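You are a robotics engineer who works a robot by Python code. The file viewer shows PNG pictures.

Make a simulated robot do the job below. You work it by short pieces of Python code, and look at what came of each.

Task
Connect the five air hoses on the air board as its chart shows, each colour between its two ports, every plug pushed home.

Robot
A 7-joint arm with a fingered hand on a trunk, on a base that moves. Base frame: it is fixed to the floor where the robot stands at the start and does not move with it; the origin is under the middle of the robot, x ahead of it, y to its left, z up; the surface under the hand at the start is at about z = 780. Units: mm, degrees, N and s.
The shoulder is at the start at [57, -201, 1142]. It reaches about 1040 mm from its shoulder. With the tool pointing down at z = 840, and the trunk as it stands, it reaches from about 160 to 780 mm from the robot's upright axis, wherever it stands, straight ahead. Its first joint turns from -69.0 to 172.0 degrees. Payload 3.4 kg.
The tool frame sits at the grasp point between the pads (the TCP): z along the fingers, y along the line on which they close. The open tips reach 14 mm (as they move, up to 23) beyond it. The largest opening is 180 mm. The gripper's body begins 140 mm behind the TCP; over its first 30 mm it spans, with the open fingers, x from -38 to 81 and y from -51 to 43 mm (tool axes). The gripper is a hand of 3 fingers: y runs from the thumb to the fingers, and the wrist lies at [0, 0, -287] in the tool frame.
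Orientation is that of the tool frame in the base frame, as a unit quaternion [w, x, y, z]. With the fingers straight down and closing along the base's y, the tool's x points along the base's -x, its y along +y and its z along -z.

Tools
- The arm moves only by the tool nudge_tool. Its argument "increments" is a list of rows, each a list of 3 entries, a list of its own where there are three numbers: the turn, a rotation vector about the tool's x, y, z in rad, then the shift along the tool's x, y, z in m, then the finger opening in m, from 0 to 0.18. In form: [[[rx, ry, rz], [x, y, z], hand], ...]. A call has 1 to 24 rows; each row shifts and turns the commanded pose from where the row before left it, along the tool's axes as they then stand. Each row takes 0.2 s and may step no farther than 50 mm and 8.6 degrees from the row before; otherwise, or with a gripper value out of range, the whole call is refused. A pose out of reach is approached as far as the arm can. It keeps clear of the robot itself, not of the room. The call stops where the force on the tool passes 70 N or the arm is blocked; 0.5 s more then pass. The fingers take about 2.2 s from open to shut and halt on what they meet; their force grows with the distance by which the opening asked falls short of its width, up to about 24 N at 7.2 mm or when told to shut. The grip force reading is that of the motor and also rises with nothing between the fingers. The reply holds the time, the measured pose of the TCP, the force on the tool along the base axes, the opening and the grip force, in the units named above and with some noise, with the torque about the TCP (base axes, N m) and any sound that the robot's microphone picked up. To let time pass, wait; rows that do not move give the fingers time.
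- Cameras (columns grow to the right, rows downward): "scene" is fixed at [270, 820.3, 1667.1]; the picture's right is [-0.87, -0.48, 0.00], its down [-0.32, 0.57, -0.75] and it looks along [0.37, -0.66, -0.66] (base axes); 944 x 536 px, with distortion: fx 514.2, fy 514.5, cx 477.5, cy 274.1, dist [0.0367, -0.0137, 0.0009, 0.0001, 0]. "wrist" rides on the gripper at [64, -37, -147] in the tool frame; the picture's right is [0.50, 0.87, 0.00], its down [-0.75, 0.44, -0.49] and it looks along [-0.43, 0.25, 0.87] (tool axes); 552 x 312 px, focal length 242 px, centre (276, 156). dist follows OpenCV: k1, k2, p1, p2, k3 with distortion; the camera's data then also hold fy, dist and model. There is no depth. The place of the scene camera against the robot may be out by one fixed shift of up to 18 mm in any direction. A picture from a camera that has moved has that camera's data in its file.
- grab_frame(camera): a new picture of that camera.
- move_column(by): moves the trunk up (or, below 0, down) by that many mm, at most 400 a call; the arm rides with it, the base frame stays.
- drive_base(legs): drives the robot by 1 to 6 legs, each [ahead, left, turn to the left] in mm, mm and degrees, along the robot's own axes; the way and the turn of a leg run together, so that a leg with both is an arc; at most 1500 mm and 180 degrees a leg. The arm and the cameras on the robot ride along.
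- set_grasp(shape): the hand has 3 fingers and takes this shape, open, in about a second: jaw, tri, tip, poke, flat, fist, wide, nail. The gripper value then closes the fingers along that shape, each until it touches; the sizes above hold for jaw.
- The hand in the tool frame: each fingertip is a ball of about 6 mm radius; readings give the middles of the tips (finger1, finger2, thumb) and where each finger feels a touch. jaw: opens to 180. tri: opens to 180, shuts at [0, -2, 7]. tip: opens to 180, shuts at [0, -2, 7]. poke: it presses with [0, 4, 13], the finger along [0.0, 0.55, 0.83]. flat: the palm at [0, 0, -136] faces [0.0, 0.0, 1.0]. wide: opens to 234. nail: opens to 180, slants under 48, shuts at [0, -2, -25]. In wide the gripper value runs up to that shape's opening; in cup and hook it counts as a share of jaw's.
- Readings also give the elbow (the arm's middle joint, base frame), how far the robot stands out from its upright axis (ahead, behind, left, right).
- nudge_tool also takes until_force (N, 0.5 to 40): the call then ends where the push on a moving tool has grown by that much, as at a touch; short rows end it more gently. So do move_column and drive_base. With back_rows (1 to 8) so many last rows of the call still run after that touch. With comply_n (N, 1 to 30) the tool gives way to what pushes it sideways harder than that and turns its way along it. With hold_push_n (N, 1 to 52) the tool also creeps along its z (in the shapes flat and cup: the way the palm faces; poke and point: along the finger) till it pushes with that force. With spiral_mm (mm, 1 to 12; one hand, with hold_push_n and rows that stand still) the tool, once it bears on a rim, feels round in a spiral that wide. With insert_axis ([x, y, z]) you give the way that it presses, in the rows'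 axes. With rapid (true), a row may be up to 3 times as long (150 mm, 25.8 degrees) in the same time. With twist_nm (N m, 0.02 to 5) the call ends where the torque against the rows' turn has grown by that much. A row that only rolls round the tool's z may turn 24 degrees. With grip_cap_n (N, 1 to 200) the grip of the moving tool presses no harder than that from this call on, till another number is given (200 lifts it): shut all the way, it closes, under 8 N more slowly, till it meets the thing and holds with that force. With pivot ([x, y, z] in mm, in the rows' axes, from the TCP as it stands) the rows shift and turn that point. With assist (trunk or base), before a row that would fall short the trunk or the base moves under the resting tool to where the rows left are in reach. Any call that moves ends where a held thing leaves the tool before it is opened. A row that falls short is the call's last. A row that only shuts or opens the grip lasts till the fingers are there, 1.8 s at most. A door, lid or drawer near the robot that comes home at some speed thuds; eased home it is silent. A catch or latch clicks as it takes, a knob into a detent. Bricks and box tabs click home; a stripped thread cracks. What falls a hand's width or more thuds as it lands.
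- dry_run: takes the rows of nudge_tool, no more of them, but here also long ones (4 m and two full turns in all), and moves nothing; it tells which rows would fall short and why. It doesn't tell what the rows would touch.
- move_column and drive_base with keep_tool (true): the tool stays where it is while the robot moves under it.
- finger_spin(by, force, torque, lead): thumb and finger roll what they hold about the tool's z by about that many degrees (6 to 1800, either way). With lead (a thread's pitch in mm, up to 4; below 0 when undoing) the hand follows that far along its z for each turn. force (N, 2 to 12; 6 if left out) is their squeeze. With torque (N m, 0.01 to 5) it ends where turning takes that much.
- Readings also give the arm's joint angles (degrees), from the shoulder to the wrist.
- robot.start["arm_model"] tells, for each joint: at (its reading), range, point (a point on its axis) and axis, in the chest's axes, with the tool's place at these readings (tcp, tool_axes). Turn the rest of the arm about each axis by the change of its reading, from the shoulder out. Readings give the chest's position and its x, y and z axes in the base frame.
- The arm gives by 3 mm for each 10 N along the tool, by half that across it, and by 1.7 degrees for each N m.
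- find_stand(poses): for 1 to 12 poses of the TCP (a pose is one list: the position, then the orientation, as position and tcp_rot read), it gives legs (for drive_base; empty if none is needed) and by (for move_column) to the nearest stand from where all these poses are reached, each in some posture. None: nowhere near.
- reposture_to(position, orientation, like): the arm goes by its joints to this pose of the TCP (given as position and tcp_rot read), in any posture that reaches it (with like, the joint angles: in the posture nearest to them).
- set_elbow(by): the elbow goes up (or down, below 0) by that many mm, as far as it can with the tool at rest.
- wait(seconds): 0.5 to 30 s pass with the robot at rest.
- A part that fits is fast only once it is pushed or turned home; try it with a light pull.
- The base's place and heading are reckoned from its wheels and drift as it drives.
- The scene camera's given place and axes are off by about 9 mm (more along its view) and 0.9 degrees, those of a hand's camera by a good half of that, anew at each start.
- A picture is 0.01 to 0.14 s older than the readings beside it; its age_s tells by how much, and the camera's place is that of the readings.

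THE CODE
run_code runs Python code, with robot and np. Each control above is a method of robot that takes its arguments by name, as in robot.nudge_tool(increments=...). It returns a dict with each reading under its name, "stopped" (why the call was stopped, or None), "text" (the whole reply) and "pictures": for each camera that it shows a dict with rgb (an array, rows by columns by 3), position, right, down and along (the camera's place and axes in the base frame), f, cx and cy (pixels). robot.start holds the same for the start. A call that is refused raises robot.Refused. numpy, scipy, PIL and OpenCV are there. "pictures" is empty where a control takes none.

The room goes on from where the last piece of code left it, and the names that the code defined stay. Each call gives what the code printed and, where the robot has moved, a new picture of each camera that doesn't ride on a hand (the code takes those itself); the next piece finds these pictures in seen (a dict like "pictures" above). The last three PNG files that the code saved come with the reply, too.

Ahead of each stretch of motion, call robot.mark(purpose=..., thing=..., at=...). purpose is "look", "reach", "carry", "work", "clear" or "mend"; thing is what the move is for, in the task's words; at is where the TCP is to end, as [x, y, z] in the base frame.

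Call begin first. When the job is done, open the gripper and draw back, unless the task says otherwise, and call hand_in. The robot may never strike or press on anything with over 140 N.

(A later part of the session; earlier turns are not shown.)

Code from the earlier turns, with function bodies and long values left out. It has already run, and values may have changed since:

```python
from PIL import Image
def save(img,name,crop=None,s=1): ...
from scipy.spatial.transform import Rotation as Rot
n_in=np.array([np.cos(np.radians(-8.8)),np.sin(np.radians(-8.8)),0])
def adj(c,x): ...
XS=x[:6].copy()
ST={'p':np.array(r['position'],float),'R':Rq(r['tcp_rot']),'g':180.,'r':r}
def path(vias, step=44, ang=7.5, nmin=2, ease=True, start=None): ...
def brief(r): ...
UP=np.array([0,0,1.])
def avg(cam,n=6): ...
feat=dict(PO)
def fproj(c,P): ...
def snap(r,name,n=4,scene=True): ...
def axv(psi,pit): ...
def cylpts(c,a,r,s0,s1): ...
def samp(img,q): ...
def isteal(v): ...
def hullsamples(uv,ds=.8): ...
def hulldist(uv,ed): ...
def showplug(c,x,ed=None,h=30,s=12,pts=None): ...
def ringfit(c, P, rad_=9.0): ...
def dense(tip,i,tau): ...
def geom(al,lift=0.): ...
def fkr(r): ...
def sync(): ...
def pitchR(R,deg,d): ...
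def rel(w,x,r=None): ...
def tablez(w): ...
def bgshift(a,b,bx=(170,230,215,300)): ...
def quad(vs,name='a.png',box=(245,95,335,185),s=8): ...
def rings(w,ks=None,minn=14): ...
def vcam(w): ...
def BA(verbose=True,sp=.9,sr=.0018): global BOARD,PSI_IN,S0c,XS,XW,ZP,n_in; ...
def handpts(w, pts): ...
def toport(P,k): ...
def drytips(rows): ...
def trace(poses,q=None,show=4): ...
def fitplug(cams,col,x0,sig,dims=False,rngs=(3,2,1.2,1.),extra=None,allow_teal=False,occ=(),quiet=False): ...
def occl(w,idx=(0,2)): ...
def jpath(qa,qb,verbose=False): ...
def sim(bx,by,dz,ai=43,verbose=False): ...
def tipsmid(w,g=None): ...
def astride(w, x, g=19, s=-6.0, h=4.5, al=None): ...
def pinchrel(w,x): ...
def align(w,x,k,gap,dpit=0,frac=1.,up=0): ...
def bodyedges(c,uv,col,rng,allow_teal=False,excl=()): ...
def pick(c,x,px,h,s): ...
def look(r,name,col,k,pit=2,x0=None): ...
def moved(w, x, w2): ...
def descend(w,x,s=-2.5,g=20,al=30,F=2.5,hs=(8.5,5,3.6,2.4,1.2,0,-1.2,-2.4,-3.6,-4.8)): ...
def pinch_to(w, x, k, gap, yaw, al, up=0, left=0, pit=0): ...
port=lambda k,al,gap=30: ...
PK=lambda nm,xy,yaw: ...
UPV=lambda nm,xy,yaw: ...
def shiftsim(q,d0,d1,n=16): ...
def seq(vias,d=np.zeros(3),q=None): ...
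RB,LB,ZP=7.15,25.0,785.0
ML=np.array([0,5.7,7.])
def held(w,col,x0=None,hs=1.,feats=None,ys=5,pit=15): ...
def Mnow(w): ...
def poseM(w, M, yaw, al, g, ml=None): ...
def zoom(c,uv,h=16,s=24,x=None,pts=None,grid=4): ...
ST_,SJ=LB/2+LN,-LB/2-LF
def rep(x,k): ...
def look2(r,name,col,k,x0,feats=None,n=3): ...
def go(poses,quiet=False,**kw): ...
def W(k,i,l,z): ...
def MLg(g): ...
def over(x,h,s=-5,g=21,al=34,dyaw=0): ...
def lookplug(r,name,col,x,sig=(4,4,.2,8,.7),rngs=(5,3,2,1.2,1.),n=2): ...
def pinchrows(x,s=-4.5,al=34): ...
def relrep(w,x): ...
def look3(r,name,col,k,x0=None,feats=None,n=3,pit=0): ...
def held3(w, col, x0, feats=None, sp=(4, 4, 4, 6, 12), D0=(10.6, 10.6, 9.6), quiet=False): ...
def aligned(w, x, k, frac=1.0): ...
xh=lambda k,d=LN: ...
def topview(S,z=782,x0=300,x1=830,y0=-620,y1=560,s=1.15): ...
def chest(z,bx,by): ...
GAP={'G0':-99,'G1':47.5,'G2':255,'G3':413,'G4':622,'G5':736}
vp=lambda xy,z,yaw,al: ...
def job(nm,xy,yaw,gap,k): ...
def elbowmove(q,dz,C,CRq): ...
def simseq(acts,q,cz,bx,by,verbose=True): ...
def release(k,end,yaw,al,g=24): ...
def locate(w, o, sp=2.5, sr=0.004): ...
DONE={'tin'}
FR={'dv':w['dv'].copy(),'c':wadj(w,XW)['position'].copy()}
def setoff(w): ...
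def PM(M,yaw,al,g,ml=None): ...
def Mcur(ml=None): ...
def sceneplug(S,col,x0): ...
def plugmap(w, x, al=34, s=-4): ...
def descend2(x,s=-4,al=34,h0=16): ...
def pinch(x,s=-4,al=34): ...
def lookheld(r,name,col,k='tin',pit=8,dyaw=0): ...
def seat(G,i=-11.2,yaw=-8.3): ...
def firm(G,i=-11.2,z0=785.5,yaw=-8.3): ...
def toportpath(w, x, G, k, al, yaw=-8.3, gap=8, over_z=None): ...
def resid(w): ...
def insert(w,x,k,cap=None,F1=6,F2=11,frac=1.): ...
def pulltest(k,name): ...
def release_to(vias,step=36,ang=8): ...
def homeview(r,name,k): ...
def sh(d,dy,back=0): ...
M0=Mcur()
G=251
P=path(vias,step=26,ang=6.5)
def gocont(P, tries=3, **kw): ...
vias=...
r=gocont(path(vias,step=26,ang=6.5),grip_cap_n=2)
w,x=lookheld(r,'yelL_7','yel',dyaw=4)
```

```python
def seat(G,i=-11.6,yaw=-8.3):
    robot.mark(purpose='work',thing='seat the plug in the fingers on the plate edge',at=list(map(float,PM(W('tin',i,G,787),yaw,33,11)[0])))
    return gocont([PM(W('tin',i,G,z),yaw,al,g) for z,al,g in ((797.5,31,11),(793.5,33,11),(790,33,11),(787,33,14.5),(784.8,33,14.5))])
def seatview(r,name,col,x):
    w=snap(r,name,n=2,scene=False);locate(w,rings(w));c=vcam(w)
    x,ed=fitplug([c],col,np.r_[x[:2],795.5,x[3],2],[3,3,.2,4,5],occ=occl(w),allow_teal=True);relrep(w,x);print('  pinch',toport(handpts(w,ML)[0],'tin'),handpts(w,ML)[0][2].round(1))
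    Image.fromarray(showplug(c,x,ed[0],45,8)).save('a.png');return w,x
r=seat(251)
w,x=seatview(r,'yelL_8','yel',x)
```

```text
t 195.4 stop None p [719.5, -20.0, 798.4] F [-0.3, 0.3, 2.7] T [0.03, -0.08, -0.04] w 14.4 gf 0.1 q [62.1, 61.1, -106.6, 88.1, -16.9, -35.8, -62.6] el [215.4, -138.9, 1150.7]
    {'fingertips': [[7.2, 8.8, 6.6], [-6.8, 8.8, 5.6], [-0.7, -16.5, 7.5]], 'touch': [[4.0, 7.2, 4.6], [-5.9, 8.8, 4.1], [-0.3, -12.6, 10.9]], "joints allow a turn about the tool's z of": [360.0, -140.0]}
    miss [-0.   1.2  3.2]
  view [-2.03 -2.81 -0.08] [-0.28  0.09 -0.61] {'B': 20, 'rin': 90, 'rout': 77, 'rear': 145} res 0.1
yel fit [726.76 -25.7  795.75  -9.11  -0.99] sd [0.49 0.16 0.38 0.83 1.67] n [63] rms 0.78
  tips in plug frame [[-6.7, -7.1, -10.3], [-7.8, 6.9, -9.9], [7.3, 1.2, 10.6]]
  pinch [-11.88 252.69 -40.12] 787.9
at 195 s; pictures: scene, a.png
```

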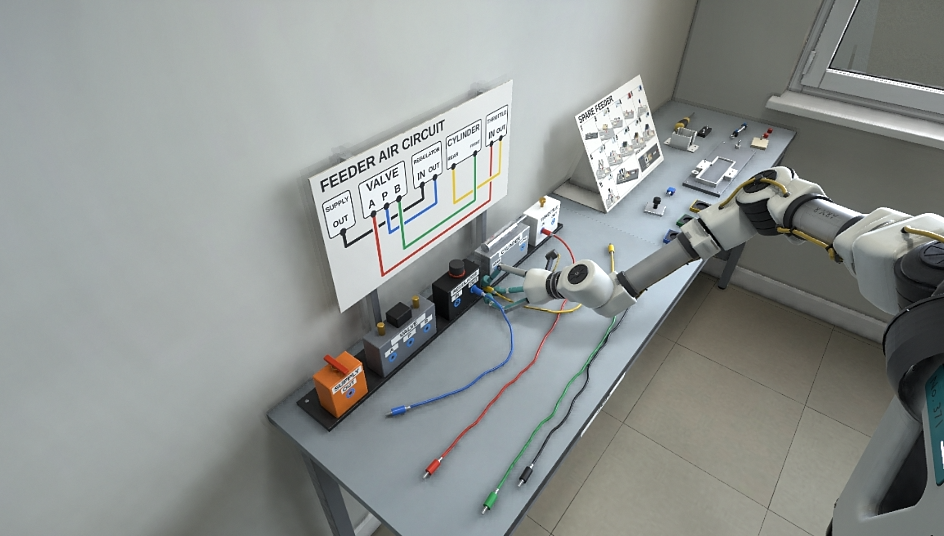

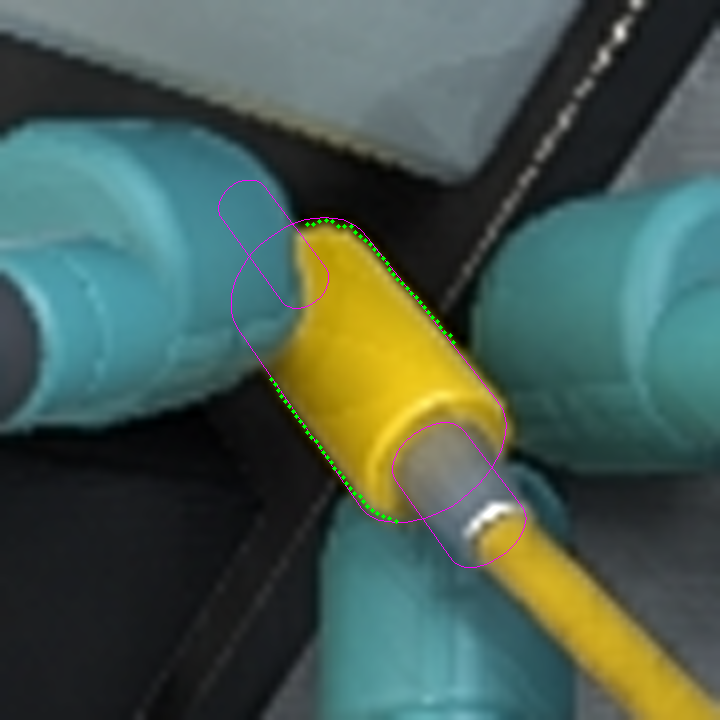

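```python
def firm(G,i=-11.6,z0=785.3,yaw=-8.3,cap=14):
    return gocont([PM(W('tin',i,G,z0),yaw,33,6),PM(W('tin',i,G,z0+2),yaw,32,0),PM(W('tin',i,G,790),yaw,30,0),PM(W('tin',i-.3,G,793),yaw,27,0)],grip_cap_n=cap)
def firmview(r,name,col,x):
    w=snap(r,name,n=2,scene=False);locate(w,rings(w));setoff(w);c=vcam(w)
    x,ed=held3(w,col,np.r_[x[:2],799,x[3],-4]);print('  ',toport(x[:3],'tin'))
    Image.fromarray(showplug(c,x,ed[0],45,8)).save('a.png');return w,x
r=firm(251)
w,x=firmview(r,'yelL_9','yel',x)
```

```text
t 197.1 stop None p [718.5, -21.9, 803.8] F [-1.1, -0.1, -0.1] T [0.0, 0.0, 0.04] w 13.8 gf 14.3 q [58.2, 61.0, -104.4, 86.2, -28.8, -38.3, -53.6] el [210.6, -138.2, 1144.0]
    {'fingertips': [[3.3, 6.3, 5.6], [-4.3, 6.7, 4.9], [-0.2, -14.7, 7.3]], 'touch': [[0.8, 4.3, 5.4], [-2.7, 4.3, 5.3], [-0.1, -12.4, 8.2]], "joints allow a turn about the tool's z of": [360.0, -140.0]}
    miss [ 0.1 -0.9  0.7]
  view [-2.52 -1.78 -0.28] [-0.31  0.1  -0.77] {'B': 38, 'rin': 88, 'rout': 75, 'rear': 140} res 0.8
yel fit [725.82 -25.18 802.74  -8.98 -13.49] sd [0.97 0.29 0.65 0.83 1.17] n [41] rms 0.62
  tips in plug frame [[-3.6, -4.0, -10.0], [-4.4, 3.5, -10.3], [3.0, -0.2, 10.0]]
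   [ -7.93 252.85 -25.24]
at 197 s; pictures: scene, a.png
```

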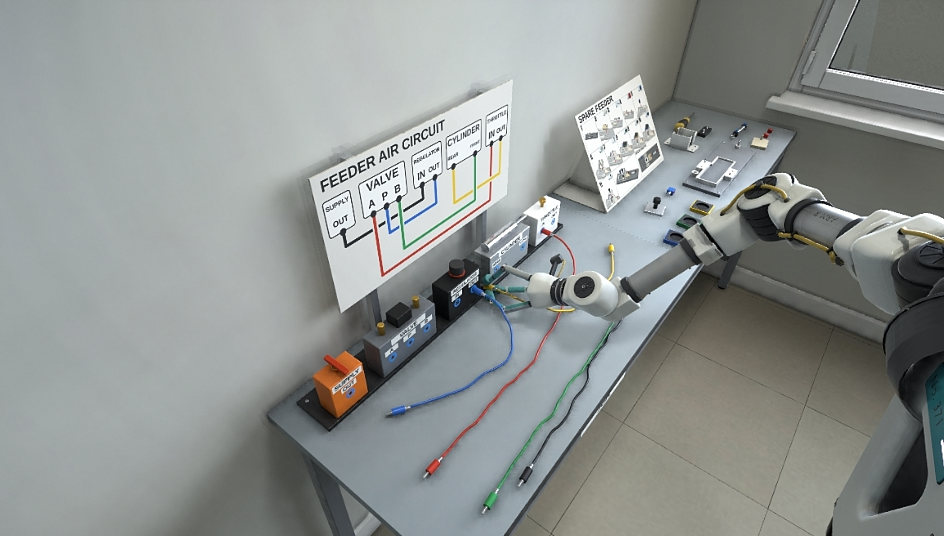

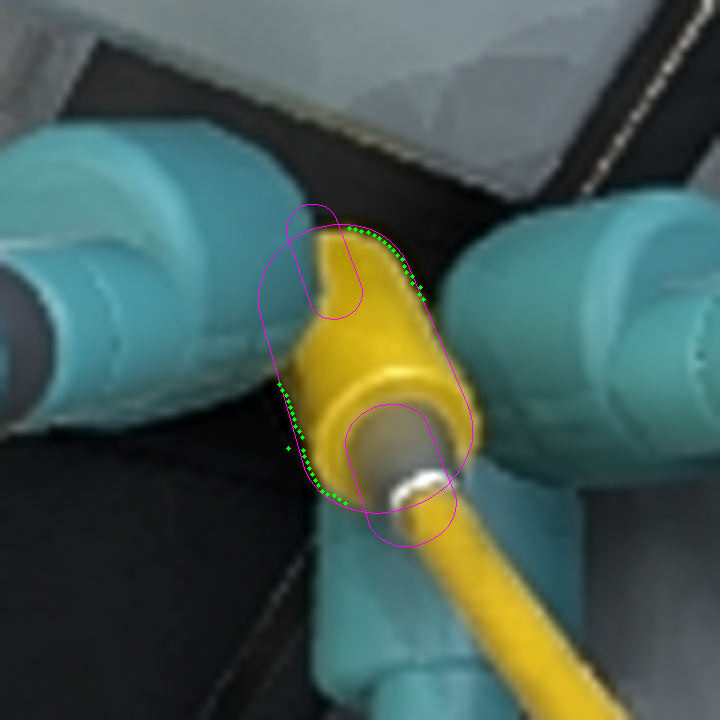

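```python
vias=toportpath(w,x,252,'rear',16,yaw=-8)
robot.mark(purpose='carry',thing='yellow hose plug to cylinder REAR',at=list(map(float,vias[-1][0])))
P=path(vias,step=16,ang=5);trace(P)
r=go(P)
w,x=look3(r,'yelL_10','yel','rear',x0=np.r_[W('rear',-34,0,828),-8.5,-2]);resid(w)
```

```text
3 [  52.   65. -102.   86.  -50.  -45.  -38.] 0.0 [ 179. -154. 1137.] sv 0.279
5 [  52.   66. -101.   85.  -51.  -43.  -35.] 0.0 [ 174. -158. 1143.] sv 0.266
t 198.7 stop None p [687.3, -60.5, 828.6] F [0.3, -0.5, -0.9] T [0.0, -0.02, 0.01] w 14.0 gf 13.8 q [51.1, 65.8, -100.1, 84.6, -51.6, -43.5, -35.7] el [173.1, -154.7, 1143.4]
    {'fingertips': [[3.3, 6.3, 5.6], [-4.3, 6.7, 4.9], [0.3, -16.2, 6.8]], 'touch': [[2.4, 3.2, 5.0], [-1.9, 3.3, 3.5], [-0.7, -11.9, 8.3]], "joints allow a turn about the tool's z of": [360.0, -150.0]}
    miss [ 0.4 -1.2  1.8]
  view [-2.44 -2.56 -1.04] [-0.16  0.1  -0.63] {'P': 51, 'B': 59, 'rin': 69, 'rear': 47} res 0.2
yel fit [693.99 -63.15 829.23  -9.02  -2.67] sd [1.29 0.35 0.58 0.88 1.09] n [42] rms 0.46
  tips in plug frame [[-3.4, -4.2, -10.2], [-4.4, 3.4, -10.5], [2.8, -0.9, 11.4]]
  tip (in,left,up) [-7.69 -0.3  -0.05] yaw -0.7 pitch -2.7
  ring residuals {'P': [-0.1, 0.1], 'B': [0.1, 0.0], 'rin': [-0.0, -0.2], 'rear': [0.1, 0.2]}
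at 199 s; pictures: scene, a.png, b.png
```

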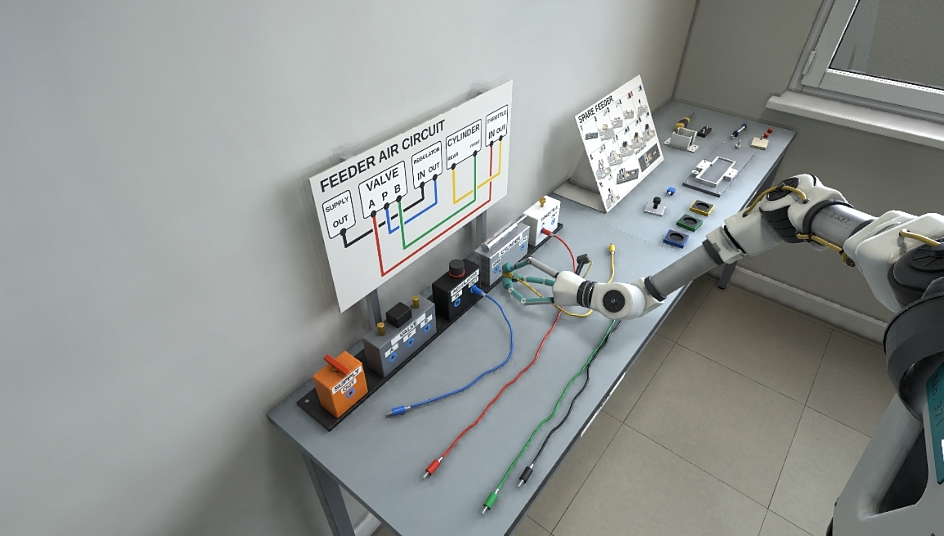

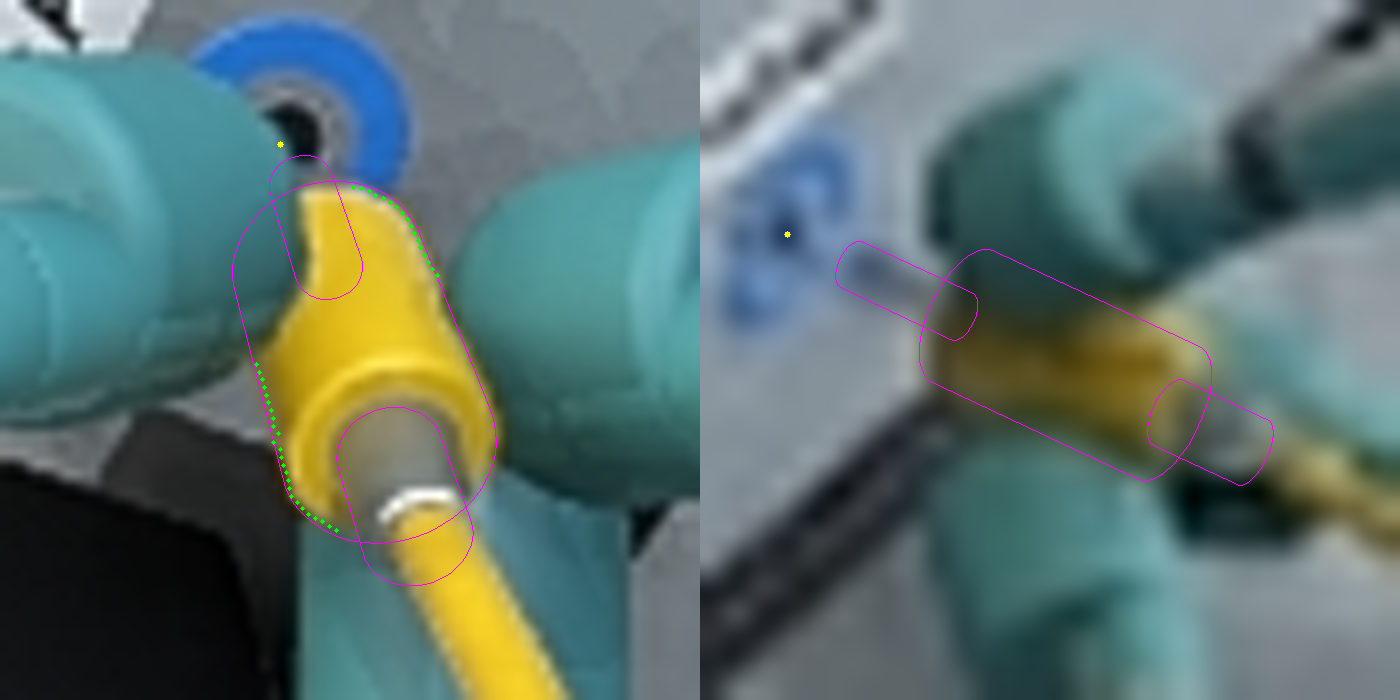

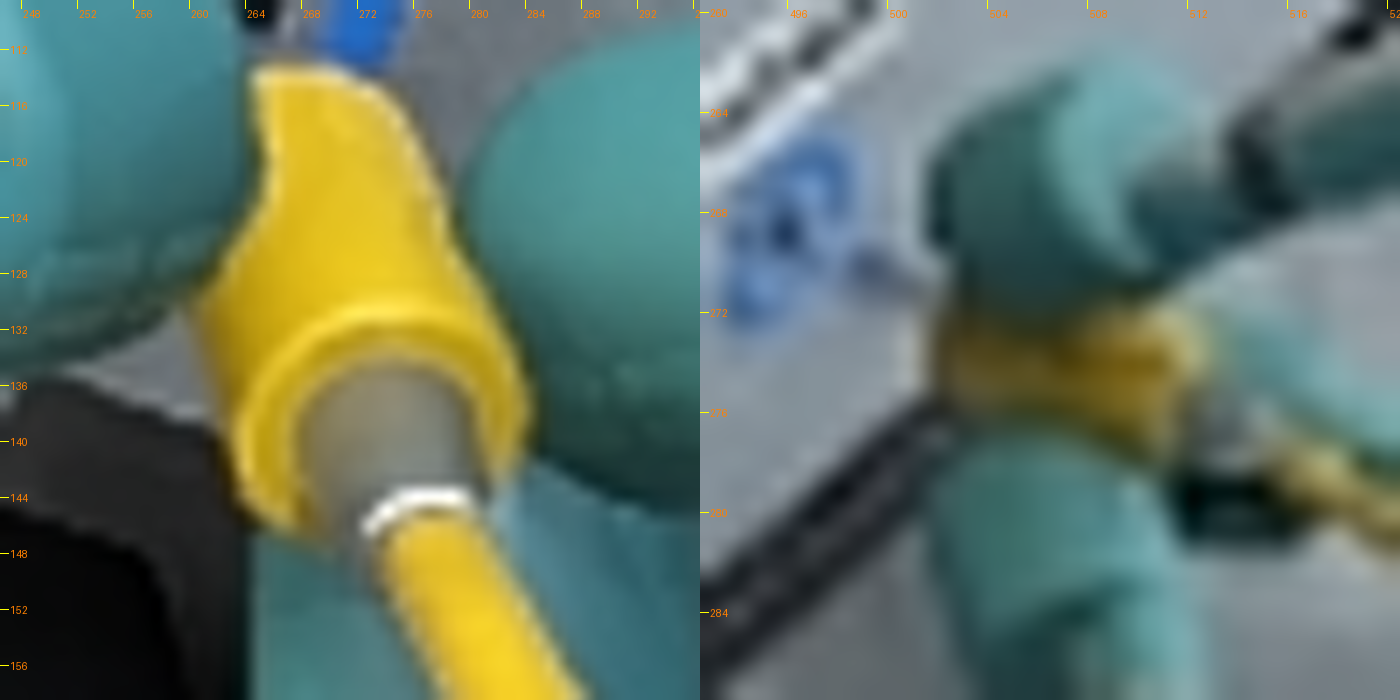

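```python
c=vcam(w);a=axv(x[3],x[4]);print([fproj(c,x[:3]+a*s_)[0] for s_ in (-LB/2,SJ)],[fproj(w['S'],x[:3]+a*s_)[0] for s_ in (19.5,)])
x,ed=held3(w,'yel',x,feats=[(c,SJ,np.array([277.6,148.2]),.5),(c,-LB/2,np.array([274,139.8]),.5)]);rep(x,'rear')
r=insert(w,x,'rear',frac=.7)
w=homeview(r,'yelL_11','rear')
```

```text
[array([273.5 , 139.86]), array([276.36, 148.54])] [array([500.76, 271.13])]
yel fit [692.99 -63.41 829.65  -8.5   -2.52] sd [1.51 0.4  0.69 0.79 0.83] n [43] rms 0.49
  tips in plug frame [[-2.5, -3.8, -10.6], [-3.4, 3.8, -10.8], [3.8, -0.5, 11.0]]
  tip (in,left,up) [-8.63 -0.47  0.44] yaw -0.2 pitch -2.5
t 200.2 stop None p [697.2, -60.0, 827.1] F [-2.0, -0.5, 0.4] T [0.01, -0.04, -0.01] w 14.4 gf 14.2 q [50.8, 64.0, -99.5, 81.1, -54.2, -43.6, -32.9] el [180.4, -148.6, 1133.3]
    {'fingertips': [[3.9, 5.7, 4.3], [-4.3, 6.7, 4.9], [0.3, -16.2, 6.8]], 'touch': [[3.2, 3.1, 4.1], [-2.2, 2.4, 4.5], [-0.3, -11.9, 8.1]], "joints allow a turn about the tool's z of": [360.0, -150.0]}
    miss [-3.8  0.9  1.8]
t 202.6 stop stopped in row 9: the force on the tool changed by as much as was asked; the commanded pose now lies on the row's line, as far along as the tool got p [707.2, -62.2, 829.1] F [-3.9, 0.1, 0.5] T [0.0, -0.1, 0.03] w 14.9 gf 13.5 q [50.9, 63.2, -98.9, 79.6, -54.4, -42.5, -32.5] el [184.0, -143.7, 1133.3]
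    {'fingertips': [[3.9, 5.7, 4.3], [-4.3, 6.7, 4.9], [-0.5, -15.1, 7.1]], 'touch': [[1.9, 3.1, 4.4], [-2.1, 2.8, 4.7], [0.3, -12.0, 7.4]], "joints allow a turn about the tool's z of": [360.0, -150.0], 'stopped in row 9': "the force on the tool changed by as much as was asked; the commanded pose now lies on the row's line, as far along as the tool got"}
    miss [-9.7  1.   3.8]
  view [-3.23 -2.68  0.5 ] [-0.17  0.07 -0.61] {'B': 62, 'rin': 72, 'rear': 27} res 0.1
  fingers at [-15.15  -0.61  -1.01]
at 203 s; pictures: scene, a.png
```

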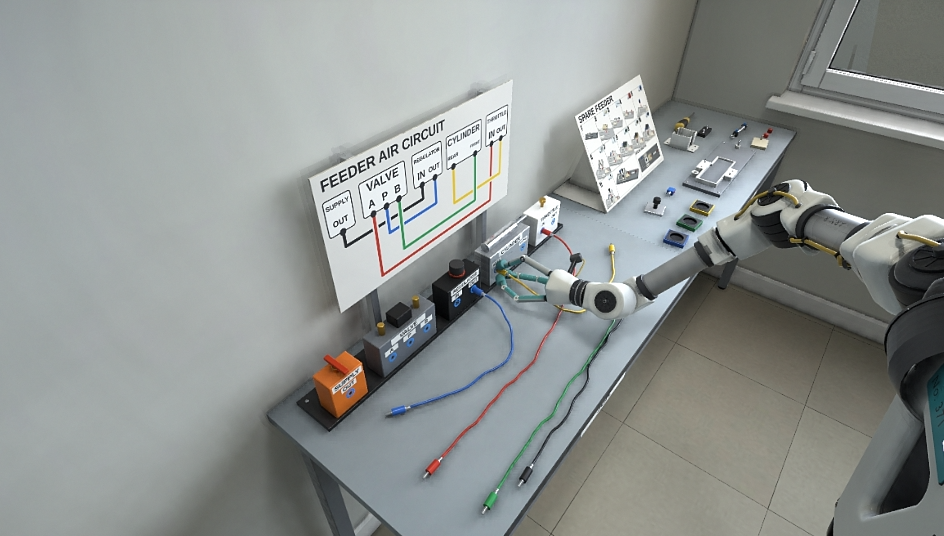

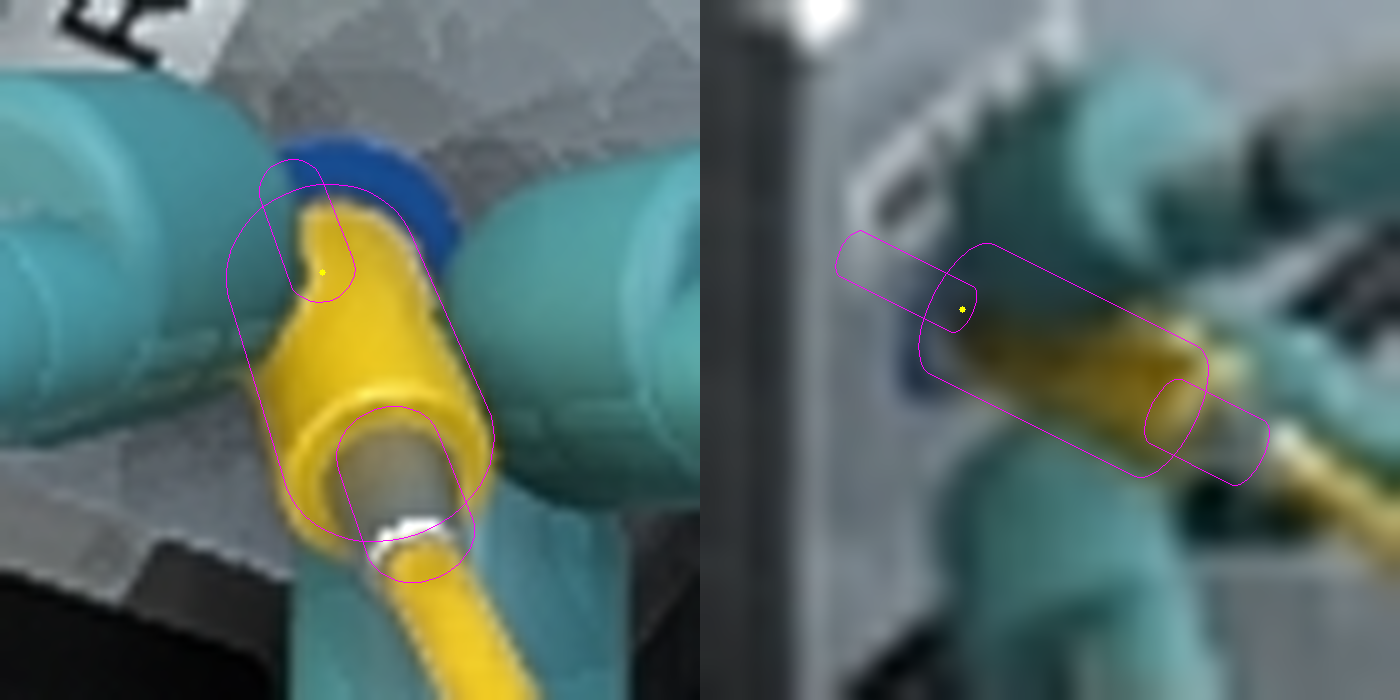

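```python
import inspect
p0,R0=ST['p'].copy(),ST['R'].copy()
print(p0, ST['r']['position'], ST['r']['contact_force'])
robot.mark(purpose='work',thing='push the yellow plug home in port rear',at=list(map(float,p0+n_in*7)))
r=go([(p0+n_in*d,R0,0) for d in (1.5,3,4.5,6,7.5,9,10.5)],until_force=13)
print(r['text'])
w=homeview(r,'yl_home2','rear')
```

```text
[707.49 -61.73 827.78] [707.2, -62.2, 829.1] [-3.9, 0.1, 0.5]
t 204.3 stop None p [712.3, -62.1, 828.1] F [-15.4, 2.5, 2.6] T [0.0, -0.18, 0.01] w 14.7 gf 13.7 q [51.0, 62.5, -98.6, 78.1, -54.6, -41.6, -32.0] el [187.9, -143.2, 1129.7]
    {'fingertips': [[3.9, 5.7, 4.3], [-4.3, 6.7, 4.9], [0.6, -15.3, 6.3]], 'touch': [[1.4, 2.8, 5.1], [-2.1, 3.8, 4.6], [0.2, -12.0, 7.7]], "joints allow a turn about the tool's z of": [360.0, -150.0], 'heard': 'snap'}
    miss [-5.6  1.1  0.3]
clock: 204.3
position: [712.3, -62.1, 828.1]
tcp_rot: [0.406, -0.521, 0.591, -0.462]
contact_force: [-15.4, 2.5, 2.6]
wrist_torque: [0.0, -0.18, 0.01]
grip_width: 14.7
grasp_force: 13.7
shape: jaw
fingertips: [[3.9, 5.7, 4.3], [-4.3, 6.7, 4.9], [0.6, -15.3, 6.3]]
touch: [[1.4, 2.8, 5.1], [-2.1, 3.8, 4.6], [0.2, -12.0, 7.7]]
joint angles: [51.0, 62.5, -98.6, 78.1, -54.6, -41.6, -32.0]
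elbow: [187.9, -143.2, 1129.7]
joints allow a turn about the tool's z of: [360.0, -150.0]
trunk travel left (down, up): [-373.0, 169.0]
robot x, y, heading: [1.5, 381.7, 0.7]
stands out: [724.0, 258.0, 245.0, 603.0]
chest position: [8.5, 375.3, 1266.4]
chest axes: [[0.9996, 0.0114, -0.0247], [-0.0113, 0.9999, 0.0048], [0.0247, -0.0045, 0.9997]]
heard: snap
  view [-1.78 -2.05  0.01] [-0.19  0.07 -0.55] {'B': 63, 'rin': 73, 'rear': 23} res 0.1
  fingers at [-9.85 -0.3  -1.52]
at 204 s; pictures: scene, a.png
```

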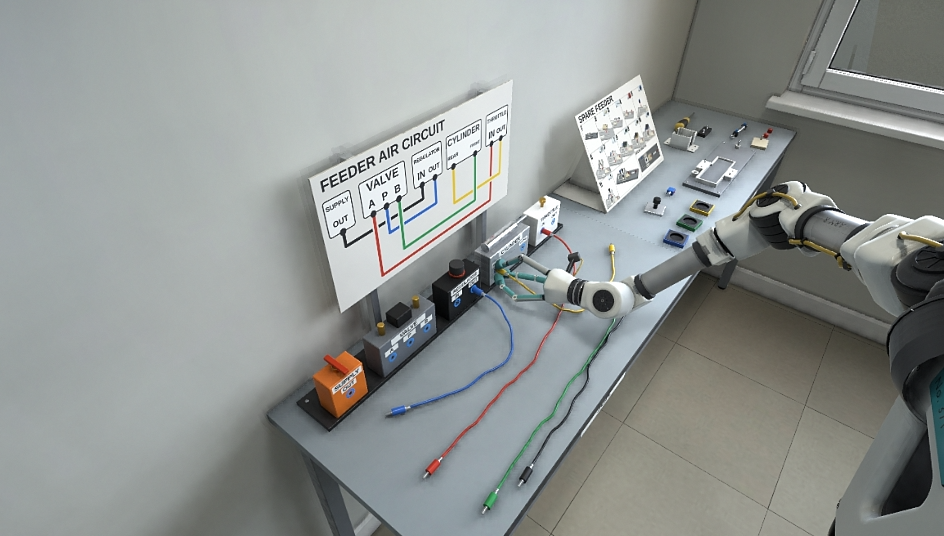

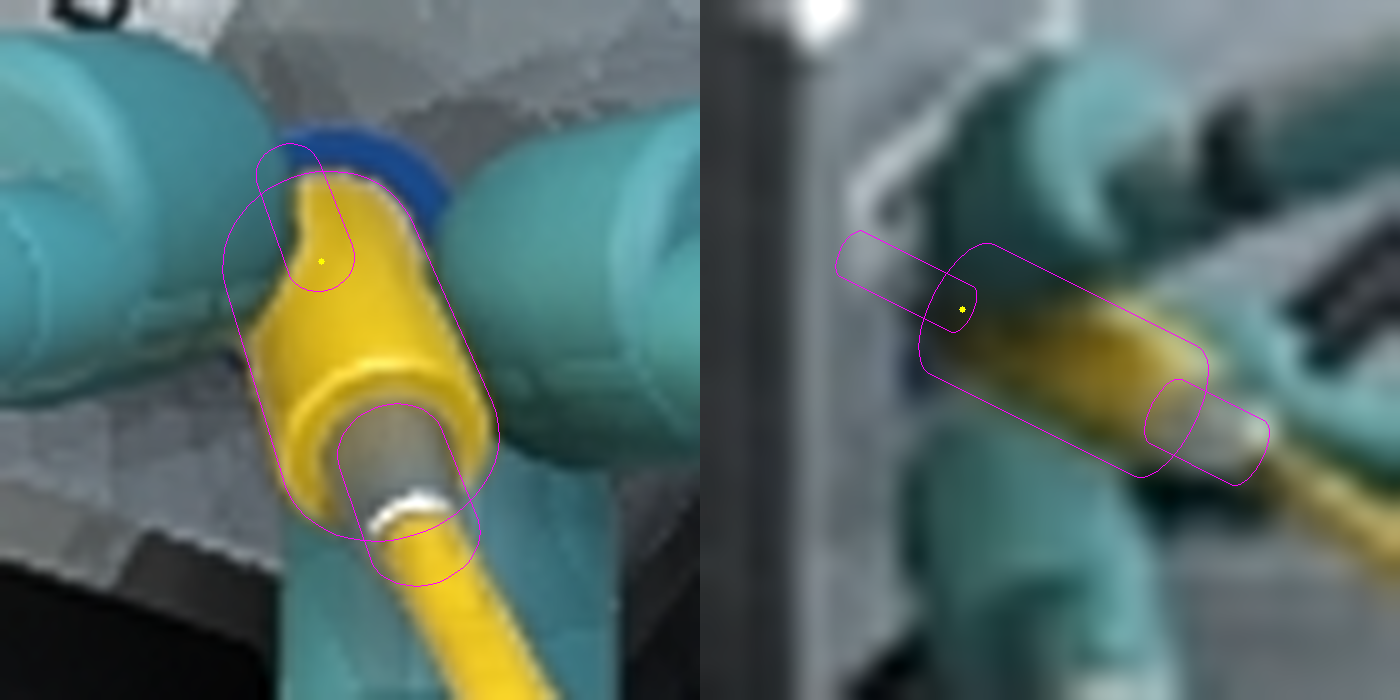

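```python
p0,R0=ST['p'].copy(),ST['R'].copy()
robot.mark(purpose='work',thing='light pull on the plug in port rear',at=list(map(float,p0-n_in*10)))
r=go([(p0-n_in*d,R0,0) for d in (2.5,5,6.5,7.7,8.8,9.8,10.6,11.2)],until_force=20.5)
print('pull',np.array(r['contact_force'])@n_in)
w=homeview(r,'yl_pull','rear')
```

```text
t 206.1 stop None p [709.3, -63.7, 826.8] F [3.6, 0.7, -0.3] T [0.0, -0.09, 0.0] w 13.9 gf 14.0 q [50.7, 63.1, -98.4, 79.3, -54.4, -42.3, -32.7] el [188.4, -144.1, 1131.7]
    {'fingertips': [[3.5, 4.9, 5.9], [-4.3, 6.7, 4.9], [-0.1, -15.3, 7.4]], 'touch': [[2.6, 2.6, 5.8], [-1.9, 3.0, 4.2], [0.1, -11.5, 7.2]], "joints allow a turn about the tool's z of": [360.0, -150.0]}
    miss [ 2.5 -2.1 -1. ]
pull 3.460808547814333
  view [-2.69 -2.4  -0.59] [-0.07  0.08 -0.52] {'B': 61, 'rin': 73, 'rear': 25} res 0.1
  fingers at [-11.61  -0.24  -1.74]
at 206 s; pictures: scene, a.png
```

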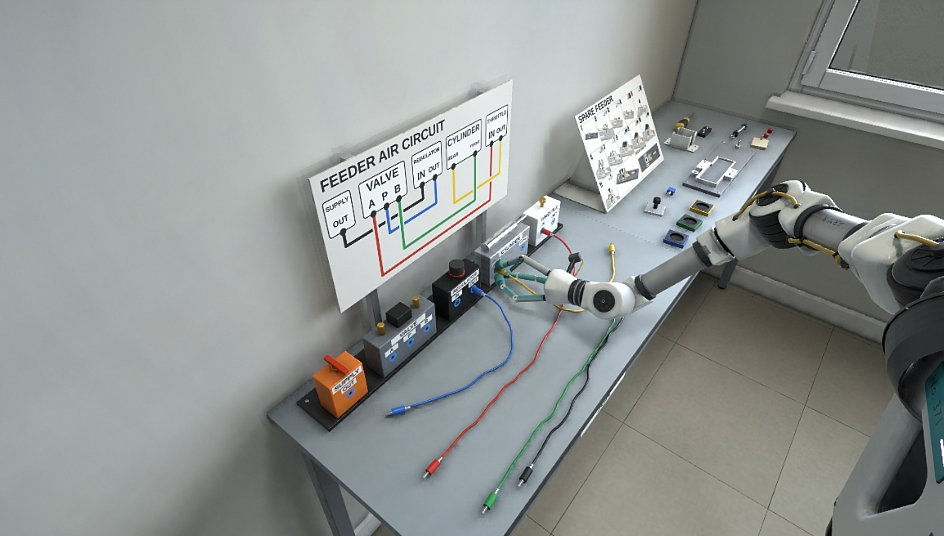

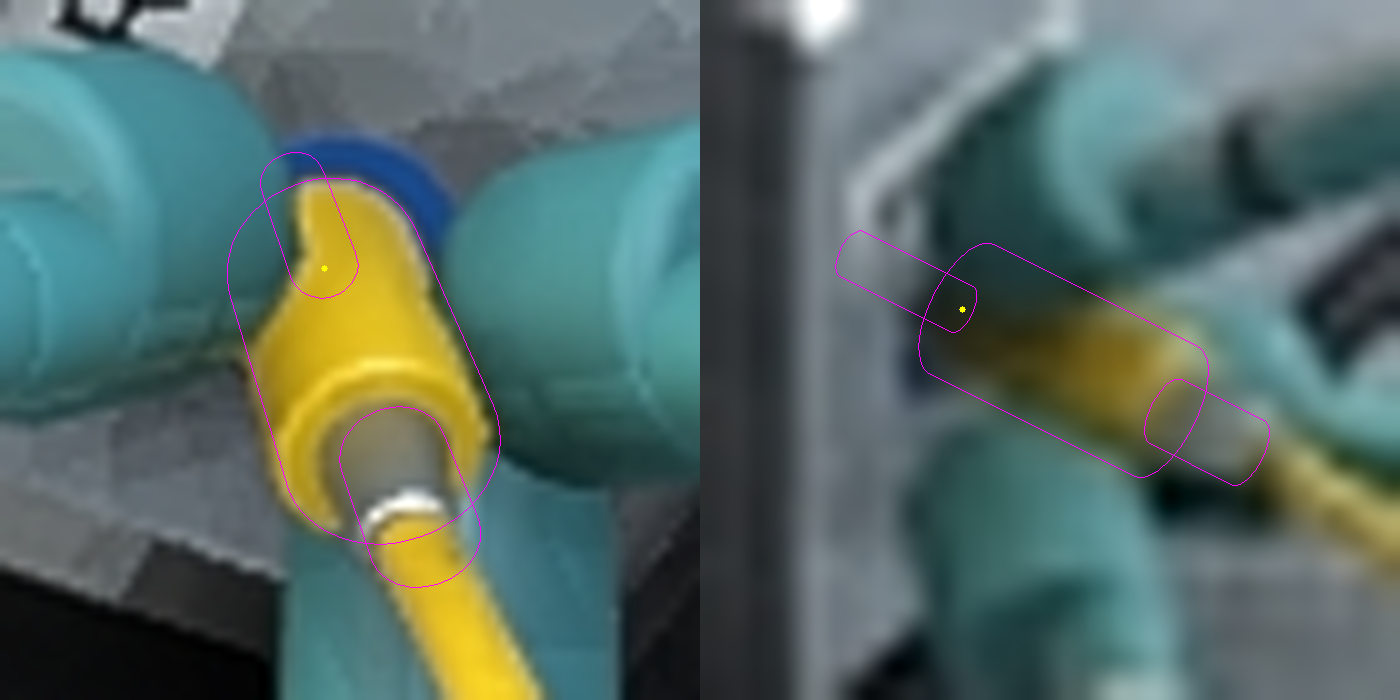

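```python
p0,R0=ST['p'].copy(),ST['R'].copy()
r=go([(p0-n_in*d,R0,0) for d in (1,2,2.8)],until_force=3)
print('pull',np.array(r['contact_force'])@n_in)
w=homeview(r,'yl_pull2','rear')
Sx=adj(avg('scene',4),XS)
```

```text
t 207.3 stop stopped in row 3: the force on the tool changed by as much as was asked; the commanded pose now lies on the row's line, as far along as the tool got p [709.0, -63.7, 826.9] F [3.3, 0.1, -1.3] T [0.01, -0.04, 0.01] w 14.0 gf 14.3 q [50.6, 63.1, -98.2, 79.4, -54.4, -42.2, -32.9] el [184.9, -147.4, 1132.1]
    {'fingertips': [[3.5, 4.9, 5.9], [-4.1, 4.3, 5.1], [0.6, -15.8, 6.5]], 'touch': [[1.8, 1.9, 4.8], [-2.4, 2.0, 5.2], [0.2, -12.3, 6.9]], "joints allow a turn about the tool's z of": [360.0, -150.0], 'stopped in row 3': "the force on the tool changed by as much as was asked; the commanded pose now lies on the row's line, as far along as the tool got"}
    miss [ 5.  -2.5 -0.9]
pull 3.2507929713107595
  view [-2.5  -2.52 -0.7 ] [-0.06  0.08 -0.48] {'B': 61, 'rin': 73, 'rear': 24} res 0.1
  fingers at [-11.72  -0.25  -1.69]
at 207 s; pictures: scene, a.png
```

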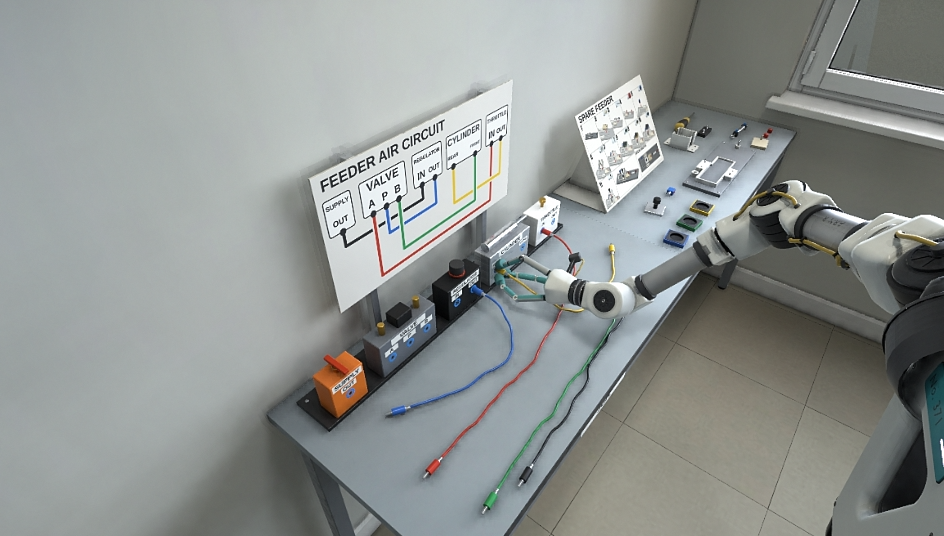

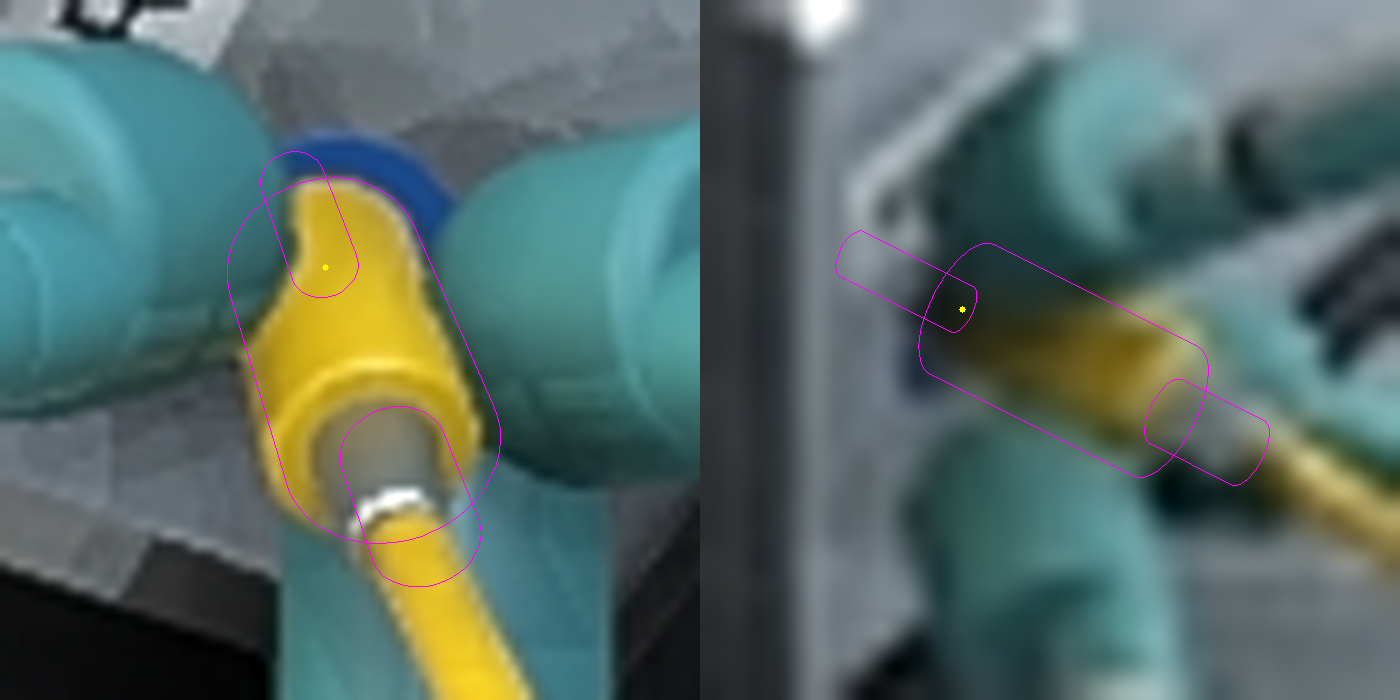

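```python
DONE.add('rear')
xs=sceneplug(Sx,'yel',[518,-350,-82]);print(xs)
Image.fromarray(topview(Sx)).save('b.png')
r=ST['r'];q=np.array(r['joint angles'],float);print(r['chest position'],r['robot x, y, heading'] if 'robot x, y, heading' in r else [k for k in r])
for by in (240,200,160):
    print(by)
    acts=[('up',[vp(feat['rear']-n_in*60,870,-8,22)]),('drive',by,False)]+[(a,b) for a,b in job('yelR',xs[:2],xs[3],'G0' if 'G0' in GAP else 0,'tout')]
    simseq(acts,q,r['chest position'][2],1.5,381.7)
```

```text
yel fit [ 520.29 -354.51  785.    -79.46   -0.  ] sd [1.21 3.62 0.1  4.3  0.5 ] n [21] rms 0.4
[ 520.29 -354.51  785.    -79.46   -0.      7.15   25.  ]
[13.5, 374.6, 1265.6] [1.6, 381.7, 0.8]
240
 up       55   72  -99   96  -35  -38  -51 |  140 -173 1178 sv 0.24 e 0 z 1158 dq 10
 drive    55   72  -99   96  -35  -38  -51 |  140 -314 1178 sv 0.24 e 0 z 1179 dq 0
 yelR^    53   61  -92   97   21  -95  -46 |  189 -282 1141 sv 0.28 e 0 z 1141 dq 6
 yelR     51   59  -93   93   20  -92  -44 |  194 -274 1128 sv 0.53 e 0 z 1129 dq 2
 G0       63   70 -103   61 -108   -6   28 |  161 -309 1189 sv 0.06 e 0 z 1125 dq 22
 tout     43   71  -86   69  -76  -24   -9 |  129 -312 1157 sv 0.07 e 0 z 1157 dq 27
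 out      44   83  -87   87  -56  -20  -30 |   77 -336 1212 sv 0.13 e 0 z 1176 dq 7
200
 up       55   72  -99   96  -35  -38  -51 |  140 -173 1178 sv 0.24 e 0 z 1158 dq 10
 drive    55   72  -99   96  -35  -38  -51 |  140 -354 1178 sv 0.24 e 0 z 1179 dq 0
 yelR^    52   58  -91   99   21 -100  -44 |  201 -311 1129 sv 0.28 e 0 z 1130 dq 6
 yelR     50   56  -92   96   20  -97  -43 |  204 -303 1116 sv 0.54 e 0 z 1117 dq 2
 G0       53   70  -96   68  -64  -10  -17 |  145 -351 1171 sv 0.07 e 0 z 1113 dq 13
 tout     51   70  -98   75  -63  -30  -20 |  141 -350 1164 sv 0.11 e 0 z 1165 dq 8
 out      54   82 -100   94  -45  -27  -40 |   87 -374 1214 sv 0.17 e 0 z 1182 dq 7
160
 up       55   72  -99   96  -35  -38  -51 |  140 -173 1178 sv 0.24 e 0 z 1158 dq 10
 drive    55   72  -99   96  -35  -38  -51 |  140 -394 1178 sv 0.24 e 0 z 1179 dq 0
 yelR^    51   55  -90  101   21 -105  -43 |  213 -337 1116 sv 0.28 e 0 z 1116 dq 6
 yelR     49   53  -91   97   20 -102  -42 |  216 -328 1103 sv 0.55 e 0 z 1104 dq 2
 G0       55   70 -101   76  -43  -18  -37 |  148 -390 1172 sv 0.12 e 0 z 1100 dq 9
 tout     50   69  -98   81  -54  -34  -30 |  145 -387 1158 sv 0.15 e 0 z 1158 dq 6
 out      54   80 -100   99  -38  -33  -48 |   96 -412 1206 sv 0.21 e 0 z 1175 dq 6
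at 207 s; pictures: c.png, b.png
```

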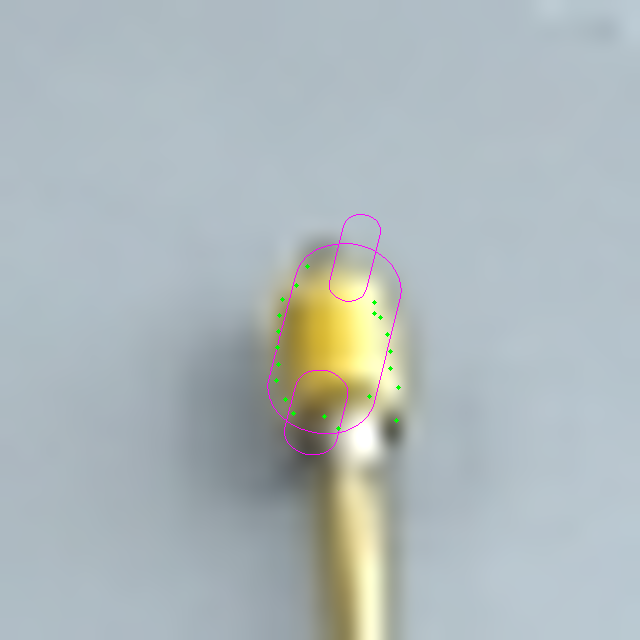

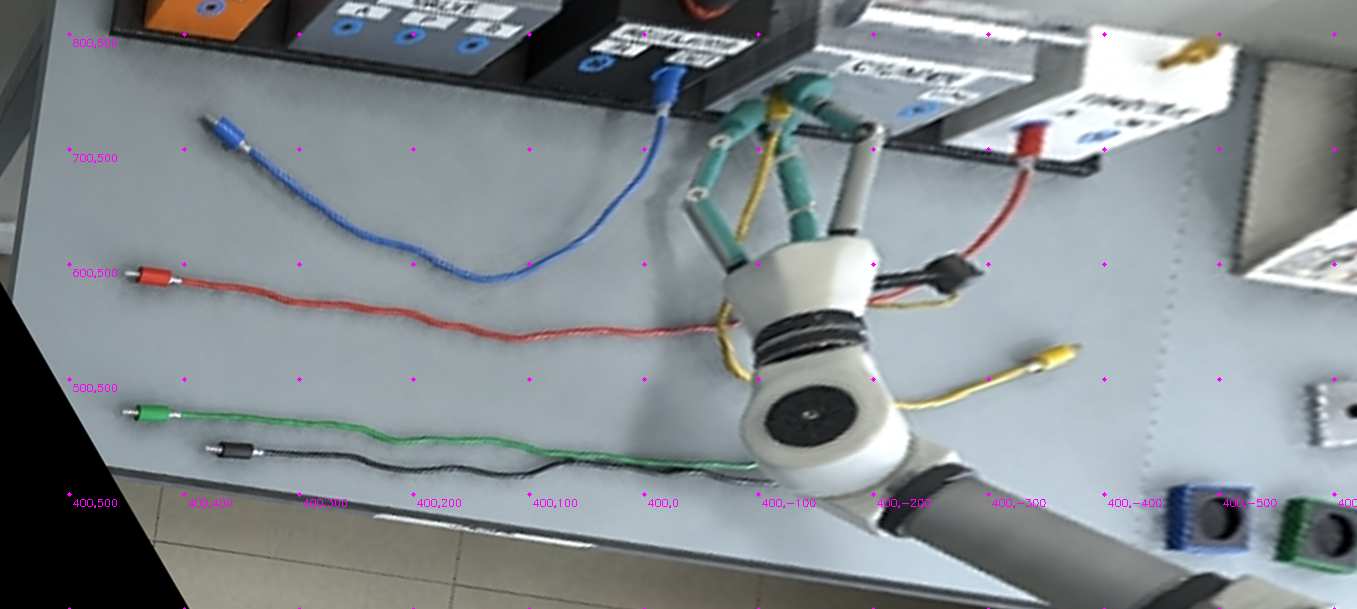

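```python
xs=np.r_[519,-357,ZP,-72,0]
DY=-210
end=np.r_[xs[0],xs[1]-DY,858]
P=release_to([PM(W('rear',-70,-8,872),-20,24,24),PM(end,-66,32,21)])
trace(P);
robot.mark(purpose='clear',thing='let go of the yellow plug in port rear',at=list(map(float,P[-1][0])))
r=go(P)
```

```text
3 [ 53.  70. -98.  95. -40. -46. -48.] 0.0 [ 158. -173. 1160.] sv 0.286
7 [ 55.  68. -97. 116.  -4. -83. -60.] 0.0 [ 171. -167. 1159.] sv 0.483
11 [  53.   67.  -93.  116.   11. -101.  -50.] 0.0 [ 178. -162. 1150.] sv 0.552
t 210.3 stop None p [517.6, -142.7, 870.7] F [0.5, -0.5, -0.2] T [0.01, -0.02, 0.01] w 21.3 gf 0.0 q [53.4, 67.1, -93.2, 116.1, 10.9, -100.7, -50.1] el [177.8, -155.6, 1152.0]
    {'fingertips': [[15.5, 9.1, 7.3], [-14.7, 9.4, 7.2], [0.5, -16.4, 8.0]], "joints allow a turn about the tool's z of": [310.0, -130.0]}
    miss [-1.6 -0.5  4.2]
at 210 s; pictures: scene
```

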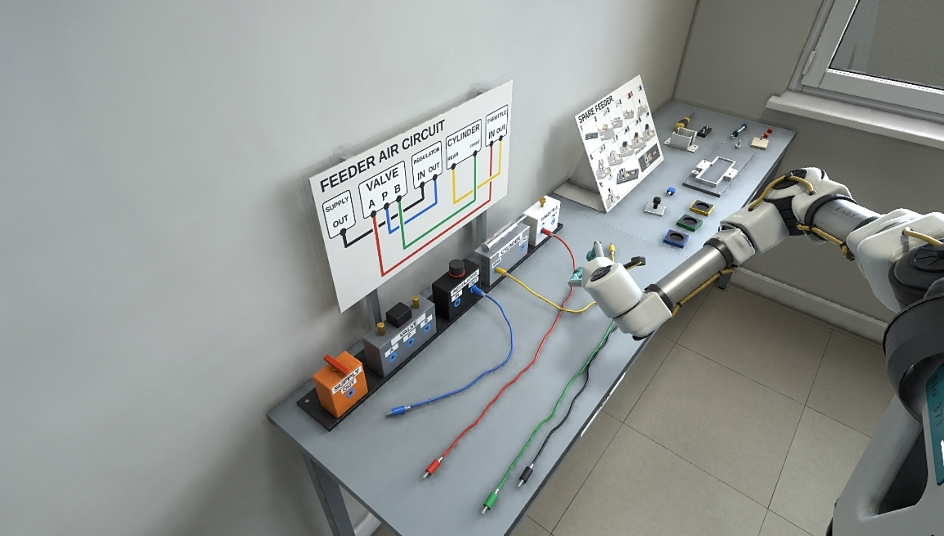

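```python
robot.mark(purpose='reach',thing='the free yellow plug',at=[519.,-355.,868.])
r=robot.drive_base(legs=[[-3,DY,0]]);ST['r']=r;sync();brief(r);print(r['robot x, y, heading'])
w=snap(r,'yr_far',n=3,scene=False)
try:
    locate(w,rings(w));setoff(w)
except Exception as e: print('loc',e)
c=vcam(w)
save(w['rgb'],'b.png',None,2)
print(ST['off'],FR)
```

```text
t 212.6 stop None p [517.8, -355.8, 869.0] F [-0.3, 0.1, 0.2] T [-0.01, 0.0, 0.0] w 21.3 gf 0.0 q [53.4, 67.1, -93.2, 116.2, 10.9, -100.7, -50.1] el [177.2, -373.7, 1154.8]
    {'fingertips': [[15.5, 9.1, 7.3], [-14.7, 9.4, 7.2], [0.5, -16.4, 8.0]]}
[4.6, 167.4, 0.9]
  view [-5.18 -4.92 -1.18] [-0.15  0.15 -0.66] {'tout': 66} res 0.0
[5.28 6.36 1.72] {'dv': array([-2.51, -2.43, -0.49, -0.  ,  0.  , -0.01]), 'c': array([ 569.72, -103.44,  895.41])}
at 213 s; pictures: scene, b.png
```

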